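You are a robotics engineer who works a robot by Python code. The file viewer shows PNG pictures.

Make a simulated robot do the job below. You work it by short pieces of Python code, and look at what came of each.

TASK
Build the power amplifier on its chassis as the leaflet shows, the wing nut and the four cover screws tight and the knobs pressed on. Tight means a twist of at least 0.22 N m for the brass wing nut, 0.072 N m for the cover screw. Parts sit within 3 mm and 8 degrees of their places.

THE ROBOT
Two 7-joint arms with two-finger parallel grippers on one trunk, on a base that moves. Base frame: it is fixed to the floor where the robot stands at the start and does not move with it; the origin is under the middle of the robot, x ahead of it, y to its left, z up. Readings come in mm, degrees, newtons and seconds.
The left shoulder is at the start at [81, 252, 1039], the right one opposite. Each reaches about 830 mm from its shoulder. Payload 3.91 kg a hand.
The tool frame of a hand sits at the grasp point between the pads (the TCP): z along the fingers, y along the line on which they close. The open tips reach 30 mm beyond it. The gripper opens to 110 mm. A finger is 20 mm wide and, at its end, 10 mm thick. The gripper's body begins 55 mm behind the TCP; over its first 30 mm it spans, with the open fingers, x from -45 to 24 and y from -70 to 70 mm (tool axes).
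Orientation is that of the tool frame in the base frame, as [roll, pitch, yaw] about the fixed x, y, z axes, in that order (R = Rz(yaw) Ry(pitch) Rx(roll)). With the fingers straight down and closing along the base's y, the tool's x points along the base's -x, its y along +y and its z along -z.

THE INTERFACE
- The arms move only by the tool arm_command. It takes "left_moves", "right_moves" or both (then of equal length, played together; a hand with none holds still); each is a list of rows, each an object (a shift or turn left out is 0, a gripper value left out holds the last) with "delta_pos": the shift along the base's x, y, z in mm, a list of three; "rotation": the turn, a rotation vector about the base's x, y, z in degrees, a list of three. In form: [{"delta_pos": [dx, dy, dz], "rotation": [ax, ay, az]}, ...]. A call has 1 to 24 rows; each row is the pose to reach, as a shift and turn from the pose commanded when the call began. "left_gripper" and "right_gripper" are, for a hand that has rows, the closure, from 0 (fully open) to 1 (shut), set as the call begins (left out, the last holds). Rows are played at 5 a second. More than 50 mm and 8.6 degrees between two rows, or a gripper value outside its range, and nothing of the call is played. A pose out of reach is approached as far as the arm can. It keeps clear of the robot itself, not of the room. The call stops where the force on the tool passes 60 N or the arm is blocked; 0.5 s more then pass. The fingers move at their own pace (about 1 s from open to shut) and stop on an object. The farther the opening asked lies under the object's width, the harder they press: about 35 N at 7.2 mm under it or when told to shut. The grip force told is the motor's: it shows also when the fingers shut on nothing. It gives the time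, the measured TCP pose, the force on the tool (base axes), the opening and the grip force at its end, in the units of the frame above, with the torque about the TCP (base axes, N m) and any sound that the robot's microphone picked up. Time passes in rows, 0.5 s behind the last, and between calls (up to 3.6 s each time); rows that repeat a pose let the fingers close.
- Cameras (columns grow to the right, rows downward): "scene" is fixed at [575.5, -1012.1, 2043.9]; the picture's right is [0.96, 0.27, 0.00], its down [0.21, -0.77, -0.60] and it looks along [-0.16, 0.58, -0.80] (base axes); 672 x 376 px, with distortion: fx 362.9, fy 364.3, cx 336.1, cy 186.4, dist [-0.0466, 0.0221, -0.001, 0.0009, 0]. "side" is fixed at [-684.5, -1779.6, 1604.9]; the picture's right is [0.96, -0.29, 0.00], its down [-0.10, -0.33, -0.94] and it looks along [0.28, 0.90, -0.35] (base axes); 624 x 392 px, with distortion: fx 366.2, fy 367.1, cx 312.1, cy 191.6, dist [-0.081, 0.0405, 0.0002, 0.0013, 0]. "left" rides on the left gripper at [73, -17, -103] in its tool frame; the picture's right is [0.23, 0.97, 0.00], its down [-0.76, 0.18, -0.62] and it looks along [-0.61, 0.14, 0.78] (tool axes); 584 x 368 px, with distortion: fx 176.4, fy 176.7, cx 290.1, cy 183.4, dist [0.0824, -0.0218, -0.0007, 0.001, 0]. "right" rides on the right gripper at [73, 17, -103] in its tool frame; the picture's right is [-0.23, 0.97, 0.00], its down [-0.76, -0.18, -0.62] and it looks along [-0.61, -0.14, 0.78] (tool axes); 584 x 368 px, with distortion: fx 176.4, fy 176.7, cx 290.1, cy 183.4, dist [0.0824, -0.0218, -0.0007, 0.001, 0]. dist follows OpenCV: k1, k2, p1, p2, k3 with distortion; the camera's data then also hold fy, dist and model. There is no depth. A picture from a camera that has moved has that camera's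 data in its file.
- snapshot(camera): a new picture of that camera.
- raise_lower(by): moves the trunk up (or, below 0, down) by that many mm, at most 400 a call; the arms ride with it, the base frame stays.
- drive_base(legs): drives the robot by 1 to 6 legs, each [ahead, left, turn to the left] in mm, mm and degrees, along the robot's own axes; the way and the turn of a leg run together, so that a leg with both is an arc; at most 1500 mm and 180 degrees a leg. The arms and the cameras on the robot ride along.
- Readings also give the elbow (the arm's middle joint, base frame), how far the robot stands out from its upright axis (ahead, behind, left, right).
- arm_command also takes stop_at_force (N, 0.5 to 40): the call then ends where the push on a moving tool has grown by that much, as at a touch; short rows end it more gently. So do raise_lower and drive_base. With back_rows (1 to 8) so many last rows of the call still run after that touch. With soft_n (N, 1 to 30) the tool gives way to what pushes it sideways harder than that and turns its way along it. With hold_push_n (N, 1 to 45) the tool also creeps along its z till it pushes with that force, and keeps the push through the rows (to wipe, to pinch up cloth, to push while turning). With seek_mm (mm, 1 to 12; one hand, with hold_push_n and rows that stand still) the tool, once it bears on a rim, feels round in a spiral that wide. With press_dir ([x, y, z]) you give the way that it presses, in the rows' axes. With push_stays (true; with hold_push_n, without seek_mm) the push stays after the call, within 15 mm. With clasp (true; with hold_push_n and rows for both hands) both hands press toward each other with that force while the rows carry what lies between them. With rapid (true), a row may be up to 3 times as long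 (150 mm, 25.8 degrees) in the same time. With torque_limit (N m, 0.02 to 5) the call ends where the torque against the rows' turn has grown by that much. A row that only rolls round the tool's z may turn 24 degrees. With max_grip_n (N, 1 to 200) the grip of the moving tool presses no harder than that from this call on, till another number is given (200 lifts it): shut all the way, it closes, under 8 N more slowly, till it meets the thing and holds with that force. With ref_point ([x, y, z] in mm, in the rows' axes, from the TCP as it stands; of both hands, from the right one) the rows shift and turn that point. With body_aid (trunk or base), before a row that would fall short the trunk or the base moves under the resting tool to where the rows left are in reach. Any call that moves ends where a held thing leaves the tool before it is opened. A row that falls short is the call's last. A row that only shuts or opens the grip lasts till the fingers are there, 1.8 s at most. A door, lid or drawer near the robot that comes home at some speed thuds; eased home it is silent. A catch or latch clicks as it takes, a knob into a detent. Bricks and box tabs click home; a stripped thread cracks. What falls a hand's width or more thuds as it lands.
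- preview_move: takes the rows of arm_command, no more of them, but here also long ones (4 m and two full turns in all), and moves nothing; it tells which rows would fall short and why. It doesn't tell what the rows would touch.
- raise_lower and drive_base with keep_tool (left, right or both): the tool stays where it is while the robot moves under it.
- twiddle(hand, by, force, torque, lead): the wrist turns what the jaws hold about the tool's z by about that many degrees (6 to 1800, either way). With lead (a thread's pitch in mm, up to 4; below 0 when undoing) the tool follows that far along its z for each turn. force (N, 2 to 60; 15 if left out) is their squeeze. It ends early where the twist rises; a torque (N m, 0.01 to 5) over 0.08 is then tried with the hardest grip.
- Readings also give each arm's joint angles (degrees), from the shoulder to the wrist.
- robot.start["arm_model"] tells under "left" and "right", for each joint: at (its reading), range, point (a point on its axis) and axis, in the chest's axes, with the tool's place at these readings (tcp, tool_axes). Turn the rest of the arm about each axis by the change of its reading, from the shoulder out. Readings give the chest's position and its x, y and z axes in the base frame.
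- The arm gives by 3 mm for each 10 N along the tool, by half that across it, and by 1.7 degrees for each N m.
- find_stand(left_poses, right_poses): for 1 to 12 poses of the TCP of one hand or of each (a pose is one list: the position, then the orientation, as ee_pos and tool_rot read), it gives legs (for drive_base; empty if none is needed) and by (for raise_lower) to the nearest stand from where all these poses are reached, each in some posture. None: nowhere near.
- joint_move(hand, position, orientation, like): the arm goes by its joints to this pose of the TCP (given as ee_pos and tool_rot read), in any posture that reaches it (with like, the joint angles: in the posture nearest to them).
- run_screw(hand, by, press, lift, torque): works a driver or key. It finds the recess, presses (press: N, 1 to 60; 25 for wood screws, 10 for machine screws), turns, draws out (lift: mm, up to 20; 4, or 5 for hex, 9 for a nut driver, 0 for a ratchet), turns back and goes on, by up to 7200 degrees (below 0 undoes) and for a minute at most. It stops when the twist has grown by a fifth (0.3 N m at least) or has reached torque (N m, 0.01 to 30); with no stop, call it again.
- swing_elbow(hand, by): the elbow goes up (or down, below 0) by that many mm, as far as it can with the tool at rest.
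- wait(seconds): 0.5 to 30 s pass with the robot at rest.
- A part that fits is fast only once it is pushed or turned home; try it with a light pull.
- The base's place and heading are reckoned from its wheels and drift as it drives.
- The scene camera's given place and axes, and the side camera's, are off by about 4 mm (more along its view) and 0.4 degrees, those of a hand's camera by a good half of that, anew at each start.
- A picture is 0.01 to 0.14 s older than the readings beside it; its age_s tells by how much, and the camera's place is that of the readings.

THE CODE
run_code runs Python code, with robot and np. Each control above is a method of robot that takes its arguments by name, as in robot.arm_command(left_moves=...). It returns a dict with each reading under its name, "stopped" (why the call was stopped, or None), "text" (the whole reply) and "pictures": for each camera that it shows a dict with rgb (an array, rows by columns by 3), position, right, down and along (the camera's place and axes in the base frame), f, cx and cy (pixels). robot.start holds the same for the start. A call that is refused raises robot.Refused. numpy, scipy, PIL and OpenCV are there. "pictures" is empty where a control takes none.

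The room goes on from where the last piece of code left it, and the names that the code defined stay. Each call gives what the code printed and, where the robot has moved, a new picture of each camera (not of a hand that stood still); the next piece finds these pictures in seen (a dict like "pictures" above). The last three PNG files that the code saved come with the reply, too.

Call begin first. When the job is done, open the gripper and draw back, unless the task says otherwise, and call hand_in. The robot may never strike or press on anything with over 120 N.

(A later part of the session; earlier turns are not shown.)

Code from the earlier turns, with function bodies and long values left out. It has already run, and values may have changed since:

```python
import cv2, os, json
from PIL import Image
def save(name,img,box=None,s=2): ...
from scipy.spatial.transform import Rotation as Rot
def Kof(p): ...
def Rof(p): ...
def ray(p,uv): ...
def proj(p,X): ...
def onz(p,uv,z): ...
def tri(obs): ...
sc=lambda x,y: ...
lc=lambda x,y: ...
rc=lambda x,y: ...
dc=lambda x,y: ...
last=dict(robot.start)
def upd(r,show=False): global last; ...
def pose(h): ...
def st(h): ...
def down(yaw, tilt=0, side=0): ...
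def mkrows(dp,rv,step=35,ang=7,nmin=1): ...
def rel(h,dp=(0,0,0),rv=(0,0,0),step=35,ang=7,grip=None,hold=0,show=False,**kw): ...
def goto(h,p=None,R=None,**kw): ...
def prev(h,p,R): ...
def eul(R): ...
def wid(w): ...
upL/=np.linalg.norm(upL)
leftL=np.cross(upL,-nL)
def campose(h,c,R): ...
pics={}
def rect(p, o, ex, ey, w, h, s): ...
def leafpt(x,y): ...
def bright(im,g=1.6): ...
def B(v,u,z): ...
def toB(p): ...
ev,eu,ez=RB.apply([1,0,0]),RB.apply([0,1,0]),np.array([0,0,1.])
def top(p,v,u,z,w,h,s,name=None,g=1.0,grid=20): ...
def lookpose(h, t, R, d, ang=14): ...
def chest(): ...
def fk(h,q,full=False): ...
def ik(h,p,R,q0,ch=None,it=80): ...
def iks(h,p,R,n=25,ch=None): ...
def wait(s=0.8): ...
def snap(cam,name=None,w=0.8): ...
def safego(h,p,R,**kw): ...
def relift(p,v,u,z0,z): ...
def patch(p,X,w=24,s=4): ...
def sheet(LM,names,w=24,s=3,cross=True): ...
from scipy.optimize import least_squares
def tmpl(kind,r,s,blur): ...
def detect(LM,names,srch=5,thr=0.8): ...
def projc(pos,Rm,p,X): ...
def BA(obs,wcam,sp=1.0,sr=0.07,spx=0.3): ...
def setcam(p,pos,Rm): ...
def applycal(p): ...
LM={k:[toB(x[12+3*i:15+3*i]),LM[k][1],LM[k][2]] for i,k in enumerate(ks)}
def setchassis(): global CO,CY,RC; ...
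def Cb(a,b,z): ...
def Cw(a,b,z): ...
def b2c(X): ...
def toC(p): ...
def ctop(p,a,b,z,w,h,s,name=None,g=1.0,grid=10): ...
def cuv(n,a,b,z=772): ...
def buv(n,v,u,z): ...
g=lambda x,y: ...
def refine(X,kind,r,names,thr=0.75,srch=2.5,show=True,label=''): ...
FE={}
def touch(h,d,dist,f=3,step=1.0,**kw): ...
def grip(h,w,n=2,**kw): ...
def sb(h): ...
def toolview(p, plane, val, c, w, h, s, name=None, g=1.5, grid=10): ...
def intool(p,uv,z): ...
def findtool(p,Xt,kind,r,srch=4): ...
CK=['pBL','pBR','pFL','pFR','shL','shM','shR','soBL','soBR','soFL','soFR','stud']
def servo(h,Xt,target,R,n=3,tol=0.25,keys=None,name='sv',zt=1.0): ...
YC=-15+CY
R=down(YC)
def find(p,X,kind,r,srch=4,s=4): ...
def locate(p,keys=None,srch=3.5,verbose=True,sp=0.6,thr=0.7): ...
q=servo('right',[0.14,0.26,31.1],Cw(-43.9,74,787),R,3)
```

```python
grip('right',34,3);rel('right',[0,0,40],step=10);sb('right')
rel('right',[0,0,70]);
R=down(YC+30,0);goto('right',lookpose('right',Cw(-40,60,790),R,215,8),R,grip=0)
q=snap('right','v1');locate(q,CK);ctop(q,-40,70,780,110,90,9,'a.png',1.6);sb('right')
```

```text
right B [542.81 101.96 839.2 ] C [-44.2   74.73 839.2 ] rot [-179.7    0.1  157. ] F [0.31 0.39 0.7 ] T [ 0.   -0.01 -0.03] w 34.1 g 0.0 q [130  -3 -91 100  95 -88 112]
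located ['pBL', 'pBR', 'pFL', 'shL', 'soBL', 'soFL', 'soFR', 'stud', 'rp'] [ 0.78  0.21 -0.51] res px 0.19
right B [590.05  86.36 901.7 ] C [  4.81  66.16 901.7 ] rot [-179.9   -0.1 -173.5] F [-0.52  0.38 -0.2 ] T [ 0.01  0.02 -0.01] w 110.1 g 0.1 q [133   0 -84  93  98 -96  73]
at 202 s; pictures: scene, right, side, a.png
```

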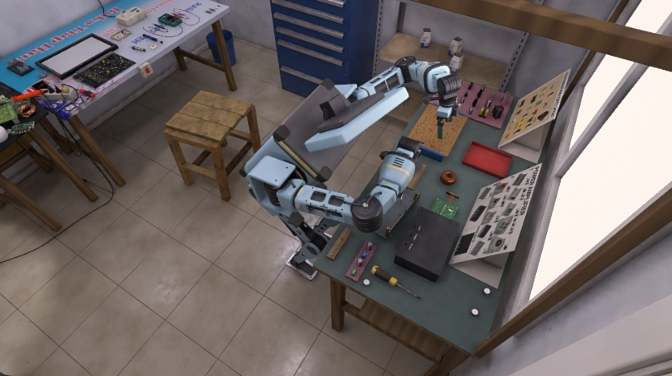

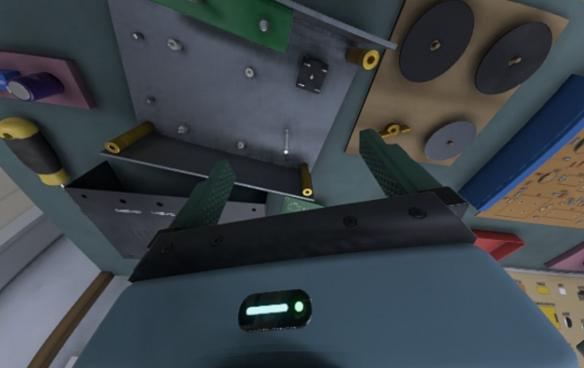

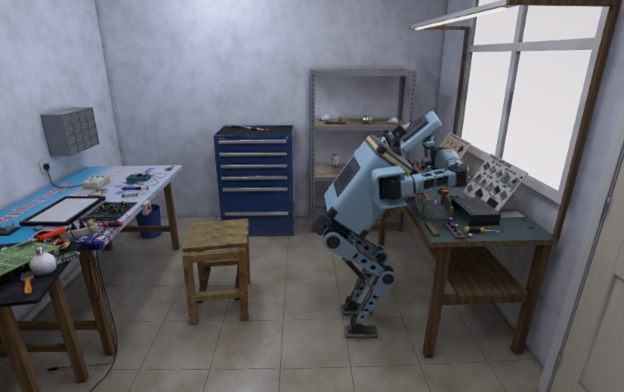

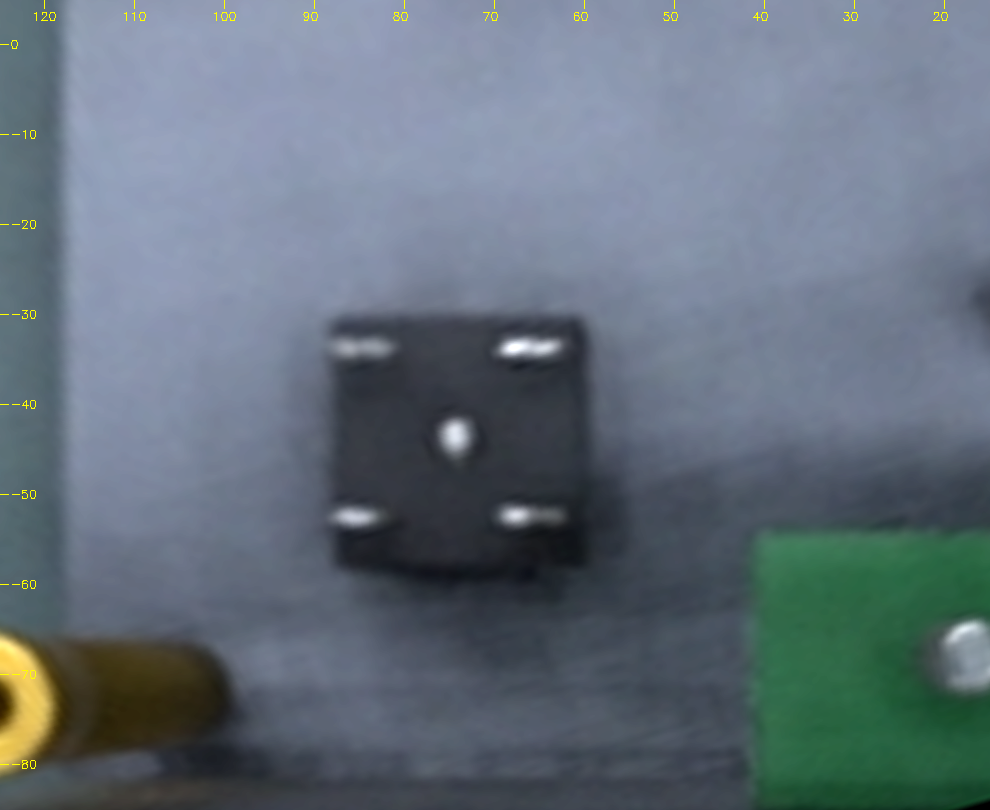

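```python
CK.remove('rp')
goto('right',B(600,-100,980),down(-15,10));goto('right',B(620,-300,1000),down(-15,15))
goto('left',B(850,420,980),down(-15,35))
for i,(p,R) in enumerate([(B(965,400,900),down(-5,52)),(B(950,470,900),down(-25,52)),(B(900,430,860),down(-15,65))]):
    if safego('left',p,R): q=snap('left','hs%d'%(i+1));sb('left')
    save('abc'[i]+'.png',bright(q['rgb'],1.8)[::-1,::-1],(100,140,484,368),4)
```

```text
left B [965.16 399.62 899.5 ] C [330.43 430.58 899.5 ] rot [179.5  52.1 174.7] F [0.68 0.18 0.7 ] T [0.03 0.01 0.  ] w 110.1 g 0.0 q [127  43 -92  64  58 -48  45]
left B [949.52 471.11 900.1 ] C [304.58 499.04 900.1 ] rot [-179.5   52.2  155.4] F [-0.61 -0.06  0.9 ] T [ 0.01 -0.02  0.  ] w 110.1 g 0.0 q [122  50 -82  54  93 -42 -10]
left B [900.15 430.13 860.4 ] C [261.68 451.33 860.4 ] rot [179.8  65.  165.1] F [0.68 0.18 0.1 ] T [-0.02  0.    0.  ] w 110.1 g 0.2 q [113  62 -84  86  36 -31  55]
at 213 s; pictures: scene, right, left, side, a.png, b.png, c.png
```

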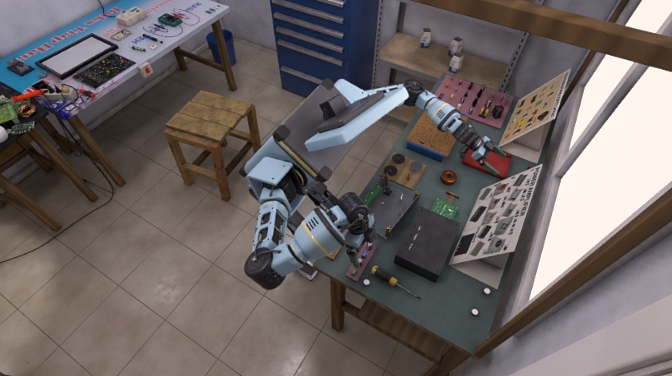

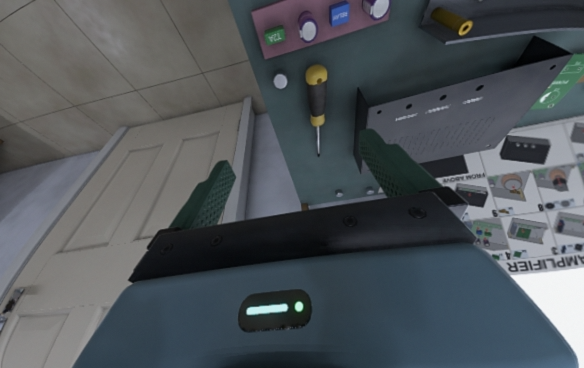

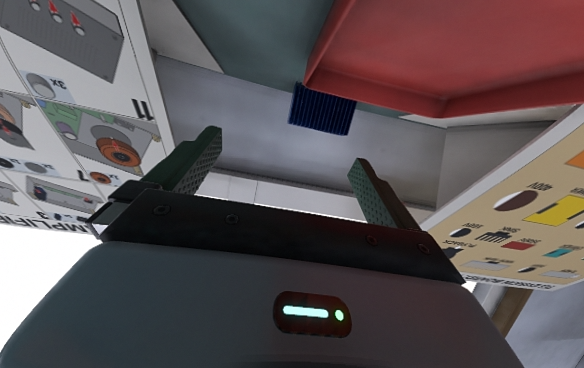

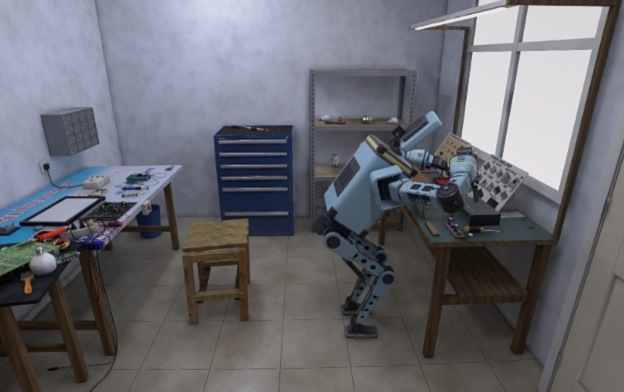

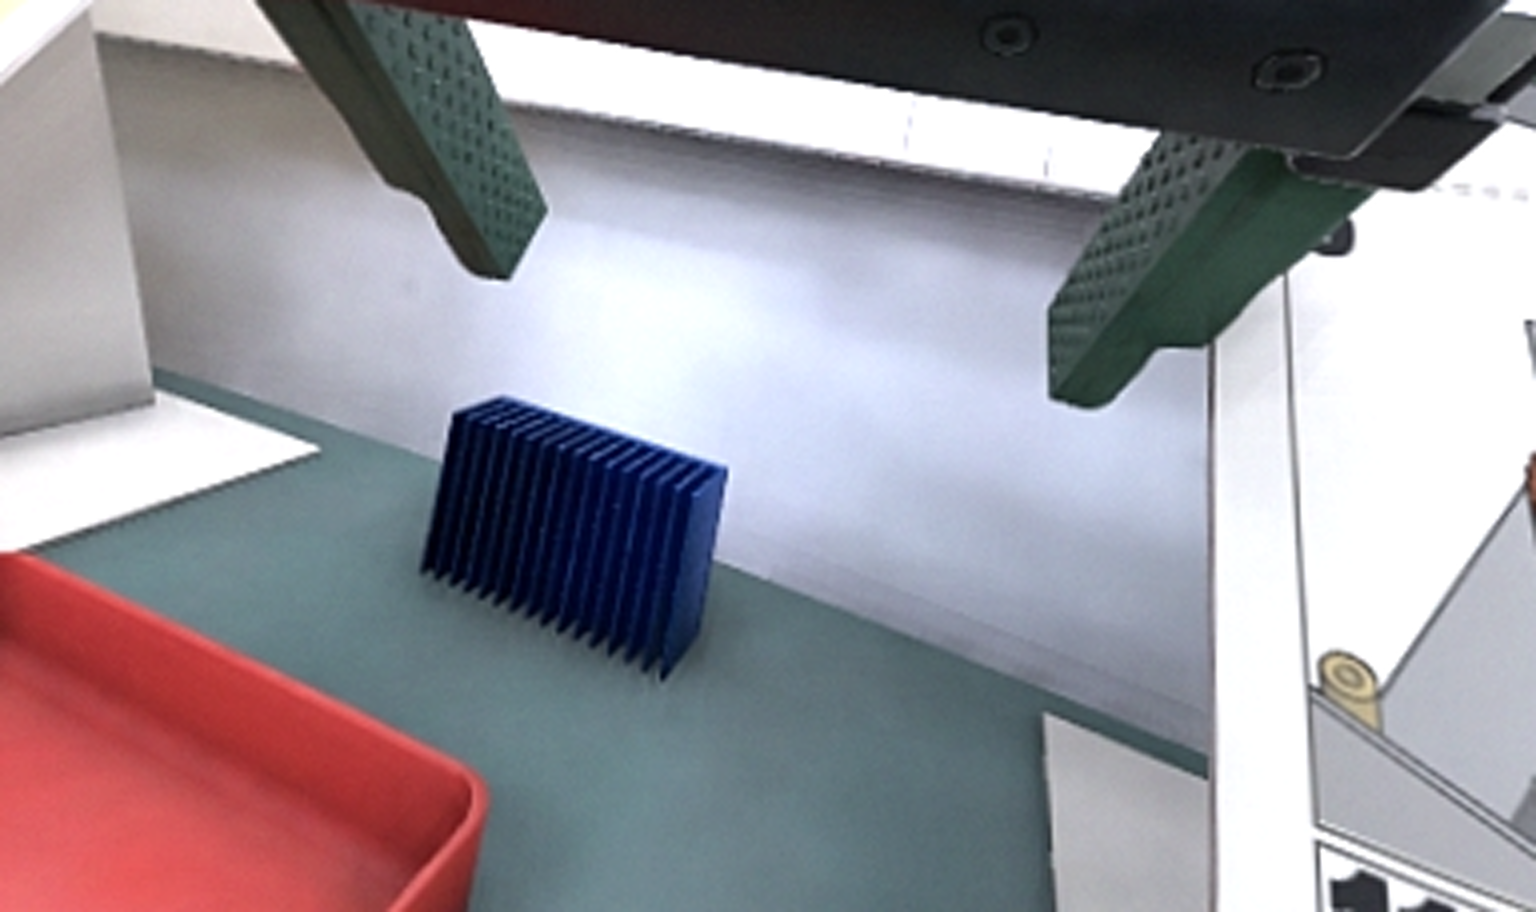

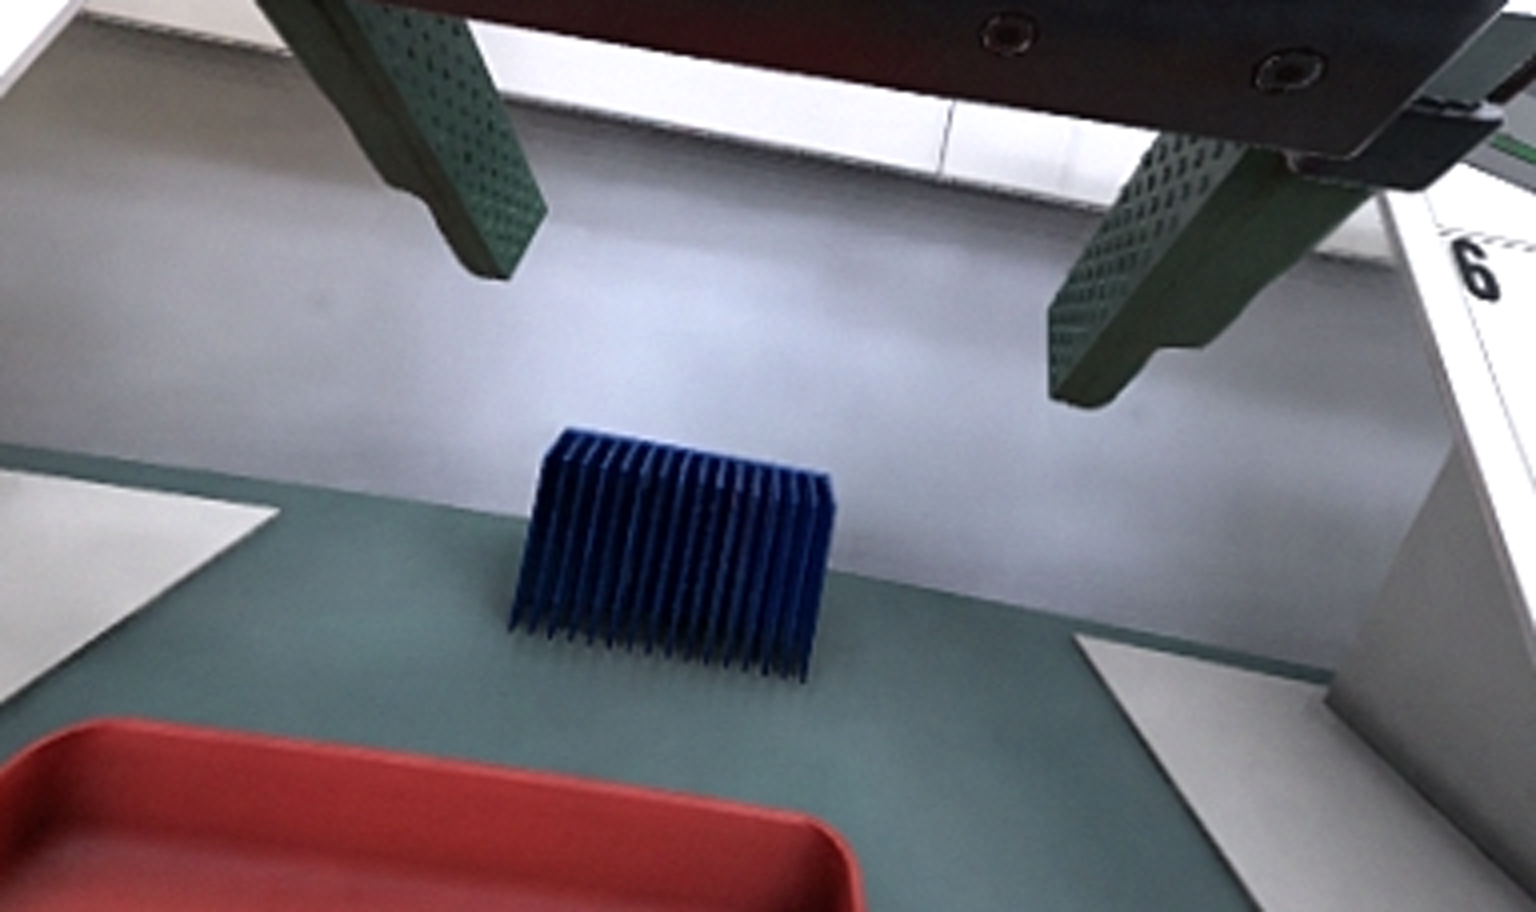

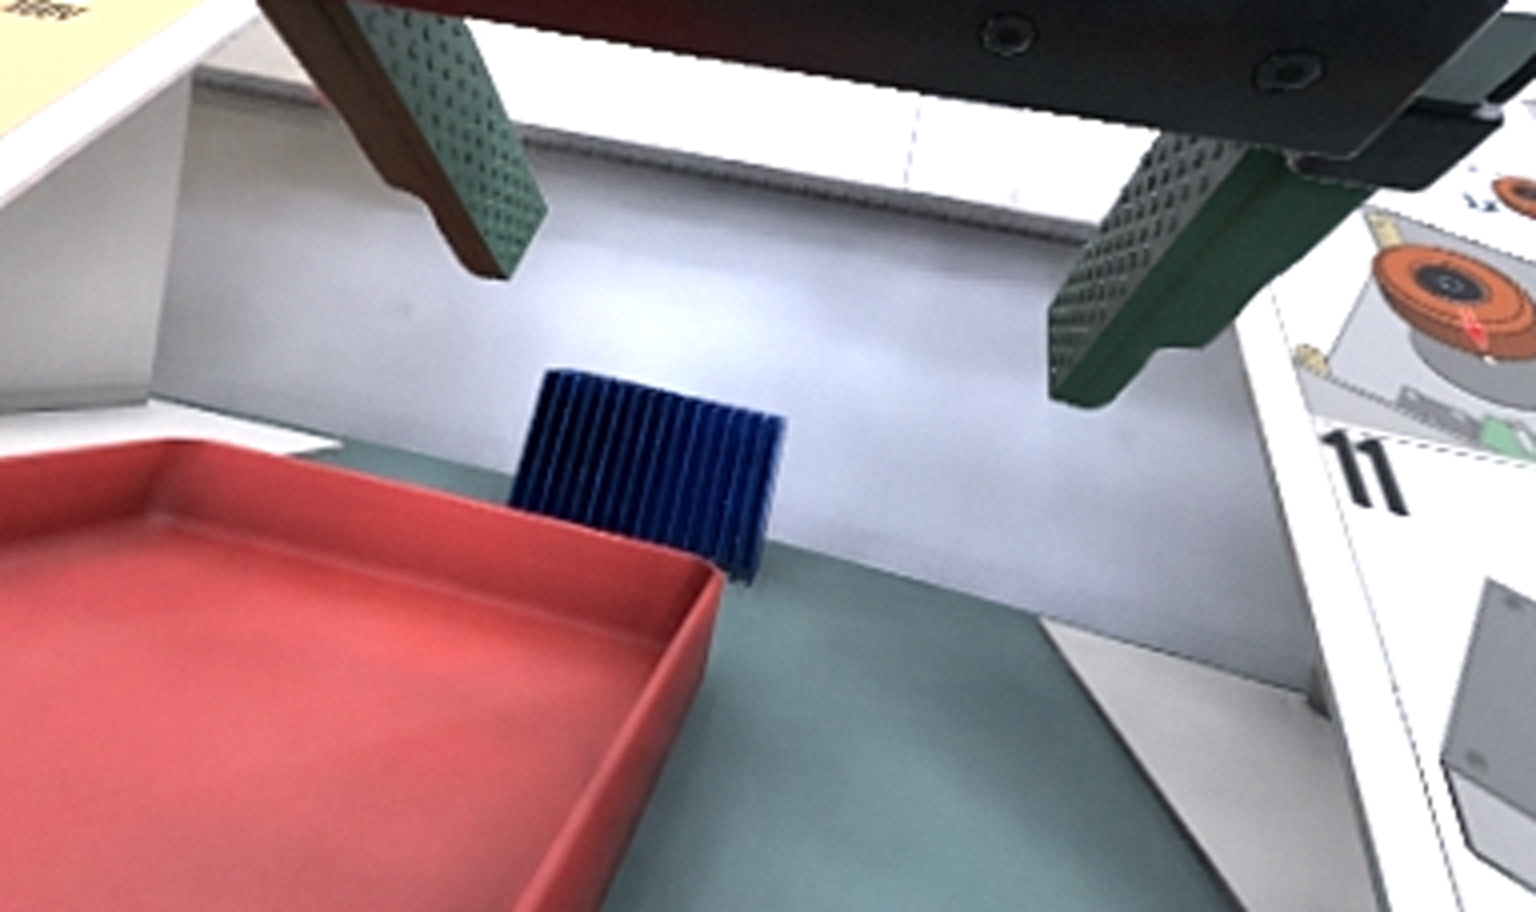

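```python
fl=lambda x,y:(583-(100+(x+.5)/4-.5),367-(140+(y+.5)/4-.5))
def t2(*a):
    X,e=tri([(pics[n],fl(x,y)) for n,x,y in a]);return toB(X),e
print('top back L',t2(('hs1',503,397),('hs2',570,429)))
print('top back R',t2(('hs1',727,466),('hs2',831,475)))
print('top front L',t2(('hs1',454,413),('hs2',543,459)))
print('top front R',t2(('hs1',697,497),('hs2',834,507)))
print('bot front L',t2(('hs1',421,573),('hs2',511,631)))
print('bot front R',t2(('hs1',663,682),('hs2',805,683)))
print('leaflet base corner',t2(('hs1',1043,713),('hs2',1075,635)))
print('tv base corner',t2(('hs1',319,448),('hs2',280,511)))
print('tray corner',t2(('hs1',487,795),('hs2',850,850),('hs3',720,572)))
print('back edge',[toB(onz(pics['hs2'],fl(*a),760)) for a in[(200,473),(1000,603)]])
top(pics['hs1'],1040,450,812,200,120,6,'a.png',2.0,10);
Image.fromarray(np.hstack([bright(rect(pics['leaf3'],leafpt(965,370),-leftL,-upL,45,45,16)),bright(rect(pics['leaf2'],leafpt(725,350),-leftL,-upL,45,45,16))])).save('b.png')
```

```text
top back L (array([1064.23,  519.64,  812.14]), array([0.04, 0.04]))
top back R (array([1061.27,  431.06,  813.15]), array([0.26, 0.26]))
top front L (array([1043.42,  522.1 ,  810.84]), array([0.51, 0.51]))
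top front R (array([1041.52,  432.15,  811.08]), array([0.29, 0.29]))
bot front L (array([1041.78,  520.77,  760.92]), array([0.03, 0.03]))
bot front R (array([1040.21,  431.89,  760.21]), array([0.24, 0.24]))
leaflet base corner (array([1086.14,  328.19,  763.61]), array([0.12, 0.12]))
tv base corner (array([1080.97,  612.86,  764.05]), array([0.05, 0.05]))
tray corner (array([963.2 , 434.13, 785.16]), array([1.05, 0.88, 0.29]))
back edge [array([1106.04,  656.54,  760.  ]), array([1104.28,  348.69,  760.  ])]
at 213 s; pictures: a.png, b.png
```

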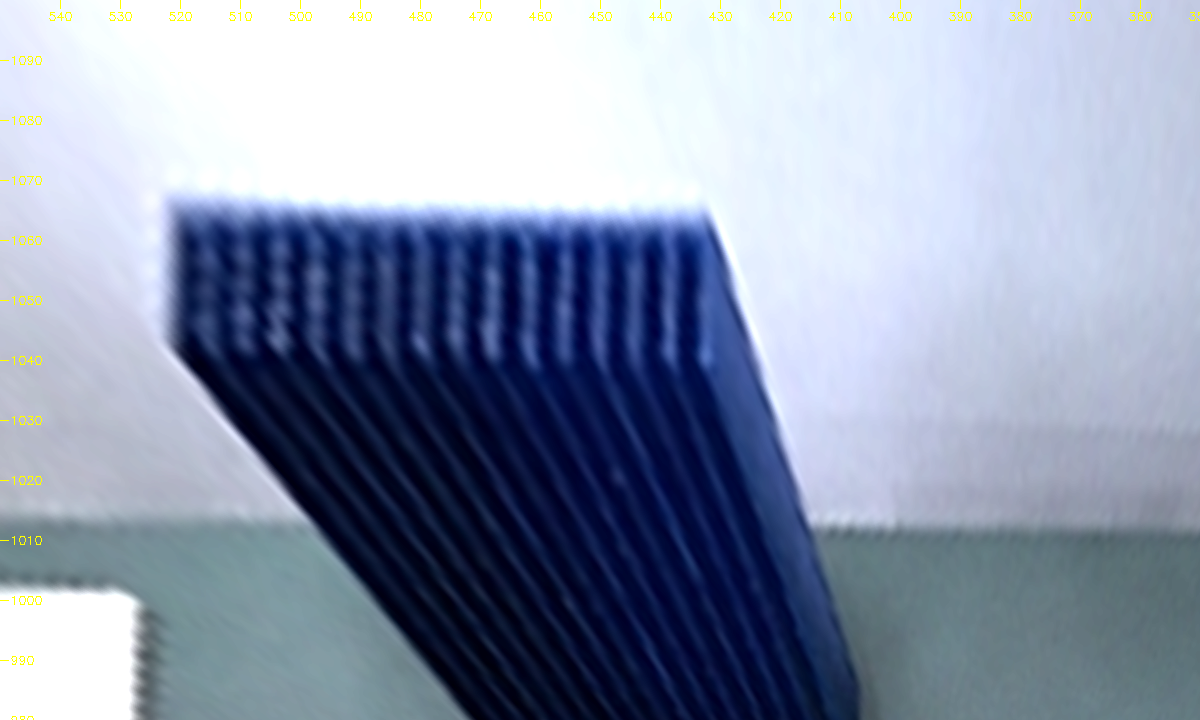

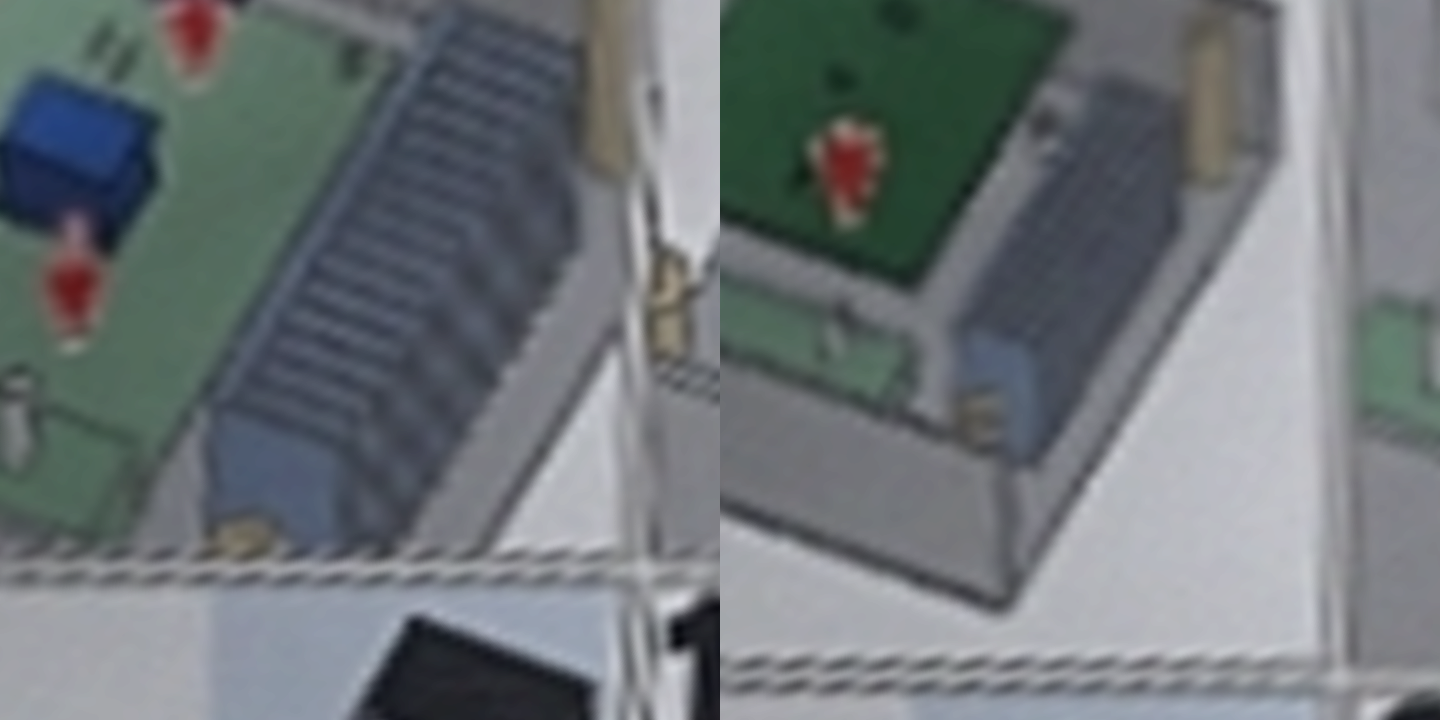

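```python
goto('left',B(800,420,960),down(-15,35));goto('left',B(640,330,960),down(-35,20))
goto('right',B(520,-150,960),down(-15,10))
r=upd(robot.drive_base(legs=[[115,0,0]]));print(last['robot x, y, heading']);sb('left');sb('right')
q=snap('right','d1');q2=snap('left','d2')
for k in LM:
    for qq in(q,q2):
        f=find(qq,*LM[k],8)
        if f and f[1]>0.8: print(k,qq['hand'],round(f[1],2),f[2]-LM[k][0])
```

```text
[274.7, -72.3, -14.9]
left B [758.07 330.98 960.5 ] C [135.51 332.59 960.5 ] rot [-179.8   20.   145. ] F [-0.44  0.09 -0.5 ] T [-0.03 -0.02 -0.03] w 110.1 g 0.0 q [135  74 -78 122  94 -89  30]
right B [ 636.62 -152.32  961.1 ] C [  85.55 -163.23  961.1 ] rot [-179.8   10.3  165.2] F [ 0.13  0.66 -0.6 ] T [-0.03 -0.01 -0.02] w 110.1 g 0.0 q [140  42 -75 138 106 -99  98]
capA right 0.91 [-0.   -0.03  0.  ]
capB right 0.87 [0.19 0.08 0.  ]
h1 right 0.99 [-0.06  0.39  0.  ]
h1 left 0.95 [0.65 0.33 0.  ]
h2 right 0.85 [-0.04  0.23  0.  ]
h3 right 0.99 [0.18 0.04 0.  ]
h4 right 0.99 [ 0.05 -0.2   0.  ]
h5 right 0.99 [-0.02 -0.15  0.  ]
pBL right 0.88 [-0.02  0.08  0.  ]
pBR right 0.98 [ 0.07 -0.02  0.  ]
tor left 0.97 [0.99 0.04 0.  ]
soBR right 0.84 [0.18 0.14 0.  ]
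at 220 s; pictures: scene, right, left, side
```

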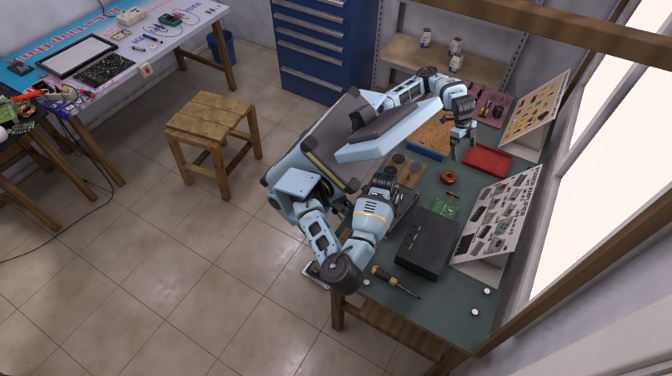

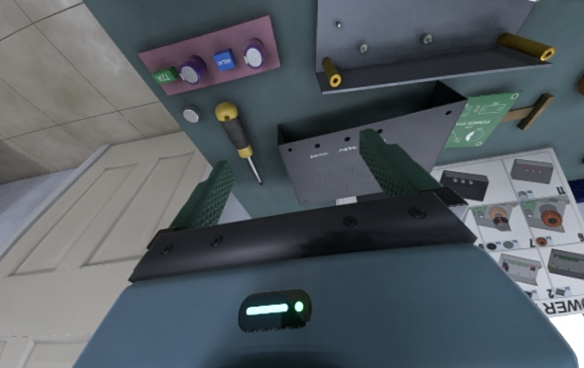

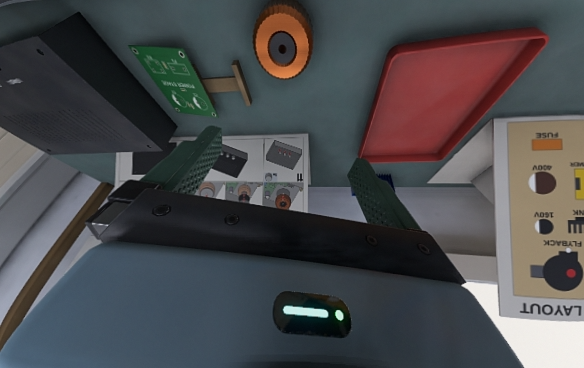

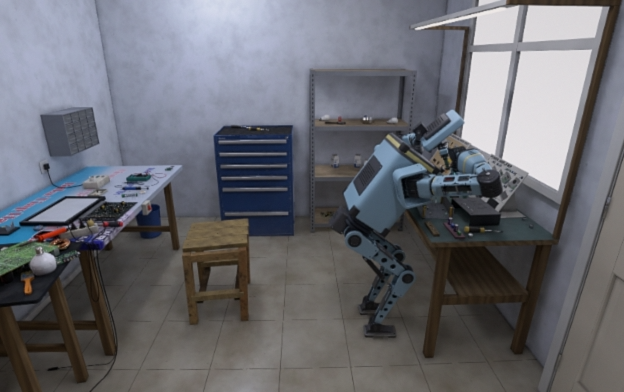

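```python
Rh=down(-16.2,35);ph=B(1043.4,476.5,804.3);zt=Rh.apply([0,0,1])
goto('left',B(880,460,940),Rh)
print(prev('left',ph,Rh))
goto('left',ph-75*zt,Rh);sb('left')
q=snap('left','hs4');top(q,1040,476,811,200,120,6,'a.png',2.0,10);print(toB(q['pt']))
```

```text
every row is in reach
left B [1000.36  477.27  864.6 ] C [353.98 512.53 864.6 ] rot [180.   35.  163.9] F [-0.21 -0.78  0.1 ] T [ 0.01 -0.02 -0.01] w 110.1 g 0.0 q [119  55 -80  66  78 -59  11]
[999.96 477.43 864.93]
at 225 s; pictures: scene, left, side, a.png
```

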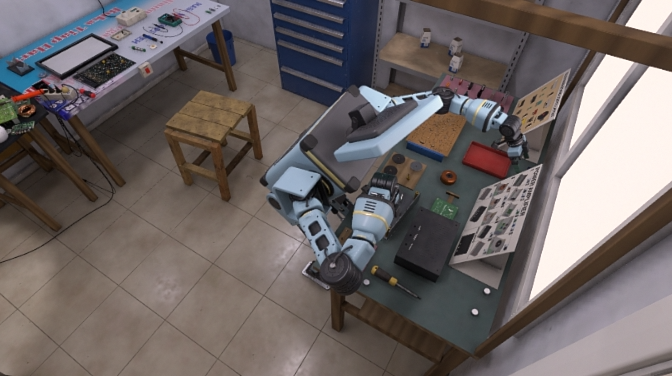

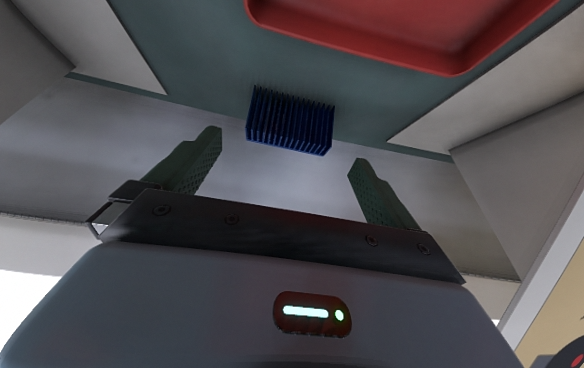

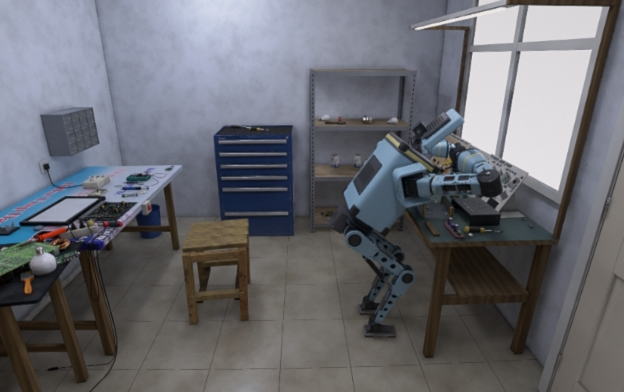

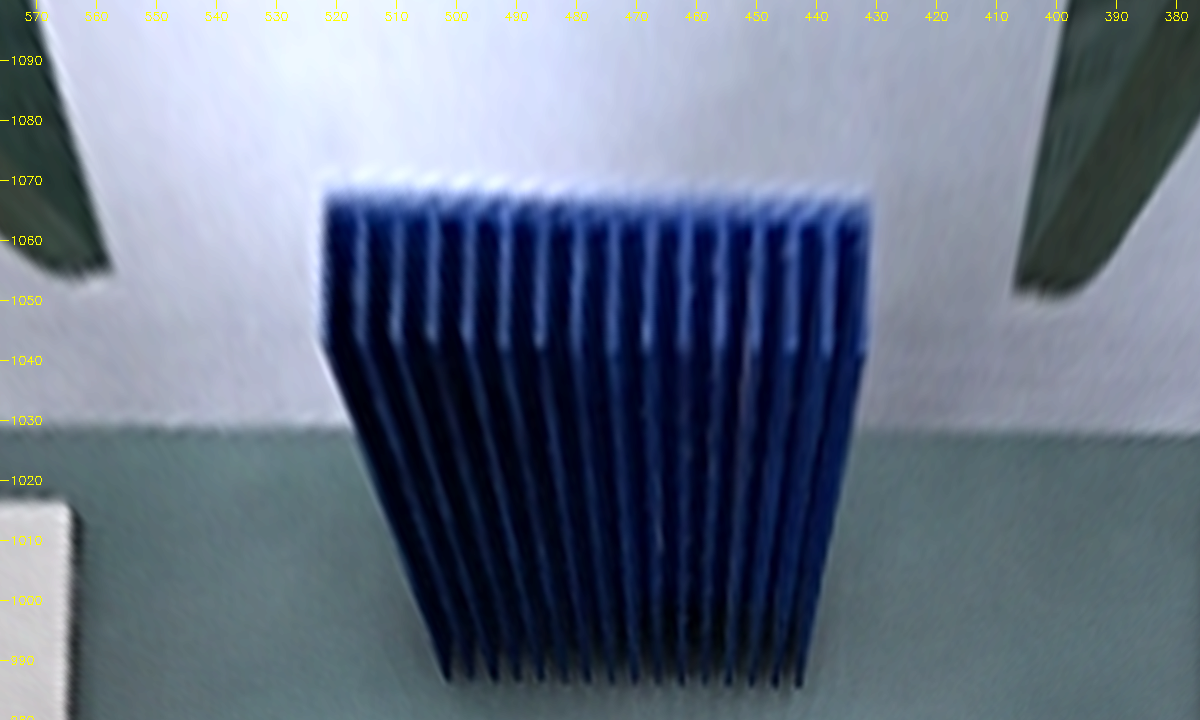

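```python
ph=B(1045,476.5,804.3)
r=goto('left',ph,Rh,step=5,stop_at_force=6);sb('left')
if not r['stopped']:
    grip('left',0,3,max_grip_n=25);sb('left');hs_g=pose('left')
    rel('left',B(-8,0,40),step=10);sb('left')
    rel('left',B(-60,-10,50),step=20);sb('left')
```

```text
left B [1044.74  476.23  805.3 ] C [398.05 517.94 805.3 ] rot [179.9  35.  163.4] F [-0.1   0.39 -1.5 ] T [-0.03  0.   -0.03] w 110.1 g 0.1 q [114  43 -78  46  81 -53   0]
left B [1044.85  474.29  805.1 ] C [398.43 516.03 805.1 ] rot [-180.    35.   163.4] F [0.38 0.52 0.2 ] T [0.06 0.02 0.02] w 89.8 g 20.7 q [114  44 -78  46  81 -53   1]
left B [1037.81  474.68  844.8 ] C [391.41 515.4  844.8 ] rot [179.9  35.  163.4] F [ 0.46  0.23 -2.9 ] T [-0.05  0.03  0.03] w 89.8 g 20.2 q [117  46 -77  51  79 -57   3]
left B [977.04 464.61 895.2 ] C [332.75 496.61 895.2 ] rot [180.   35.  163.6] F [ 0.27 -0.24 -2.1 ] T [ 0.01 -0.02 -0.01] w 89.8 g 20.5 q [120  59 -78  75  77 -64  16]
at 233 s; pictures: scene, left, side
```

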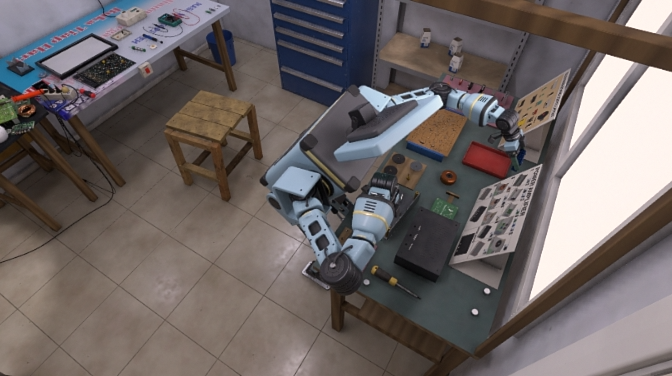

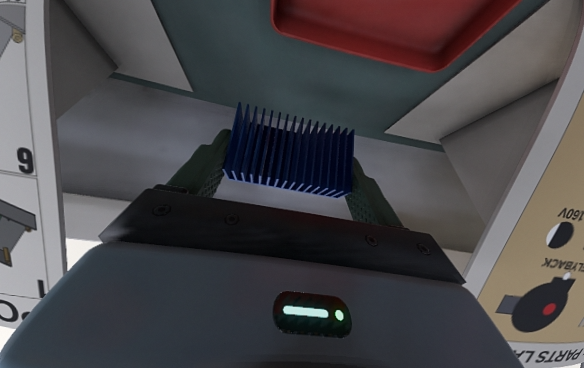

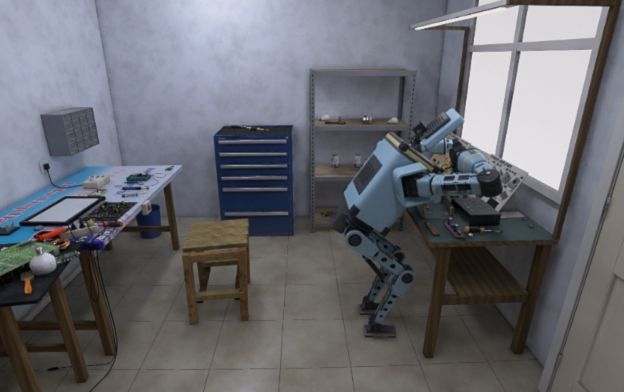

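```python
goto('left',B(800,420,950),Rh)
goto('right',B(760,-240,960),down(-15,15))
for i,(p,R) in enumerate([(B(950,-240,880),down(-15,30)),(B(1000,-235,850),down(15,30))]):
    if safego('right',p,R): q=snap('right','kn%d'%(i+1));sb('right')
    save('abc'[i]+'.png',bright(q['rgb'],1.5)[::-1,::-1],(100,140,484,368),4)
top(pics['kn2'],1050,-170,776,220,140,6,'c.png',1.5,10);
```

```text
right B [ 950.23 -239.73  880.2 ] C [ 408.53 -204.16  880.2 ] rot [180.   30.1 165. ] F [-0.07 -0.12 -1.1 ] T [-0.01  0.04 -0.01] w 110.1 g 0.0 q [123  42 -85  92  66 -75  52]
right B [1000.67 -234.81  849.6 ] C [ 457.72 -191.96  849.6 ] rot [ 179.9   30.2 -165.1] F [0.61 0.06 0.3 ] T [ 0.02 -0.01 -0.01] w 110.1 g 0.1 q [118  38 -80  73  81 -64   5]
at 241 s; pictures: scene, right, left, side, a.png, b.png, c.png
```

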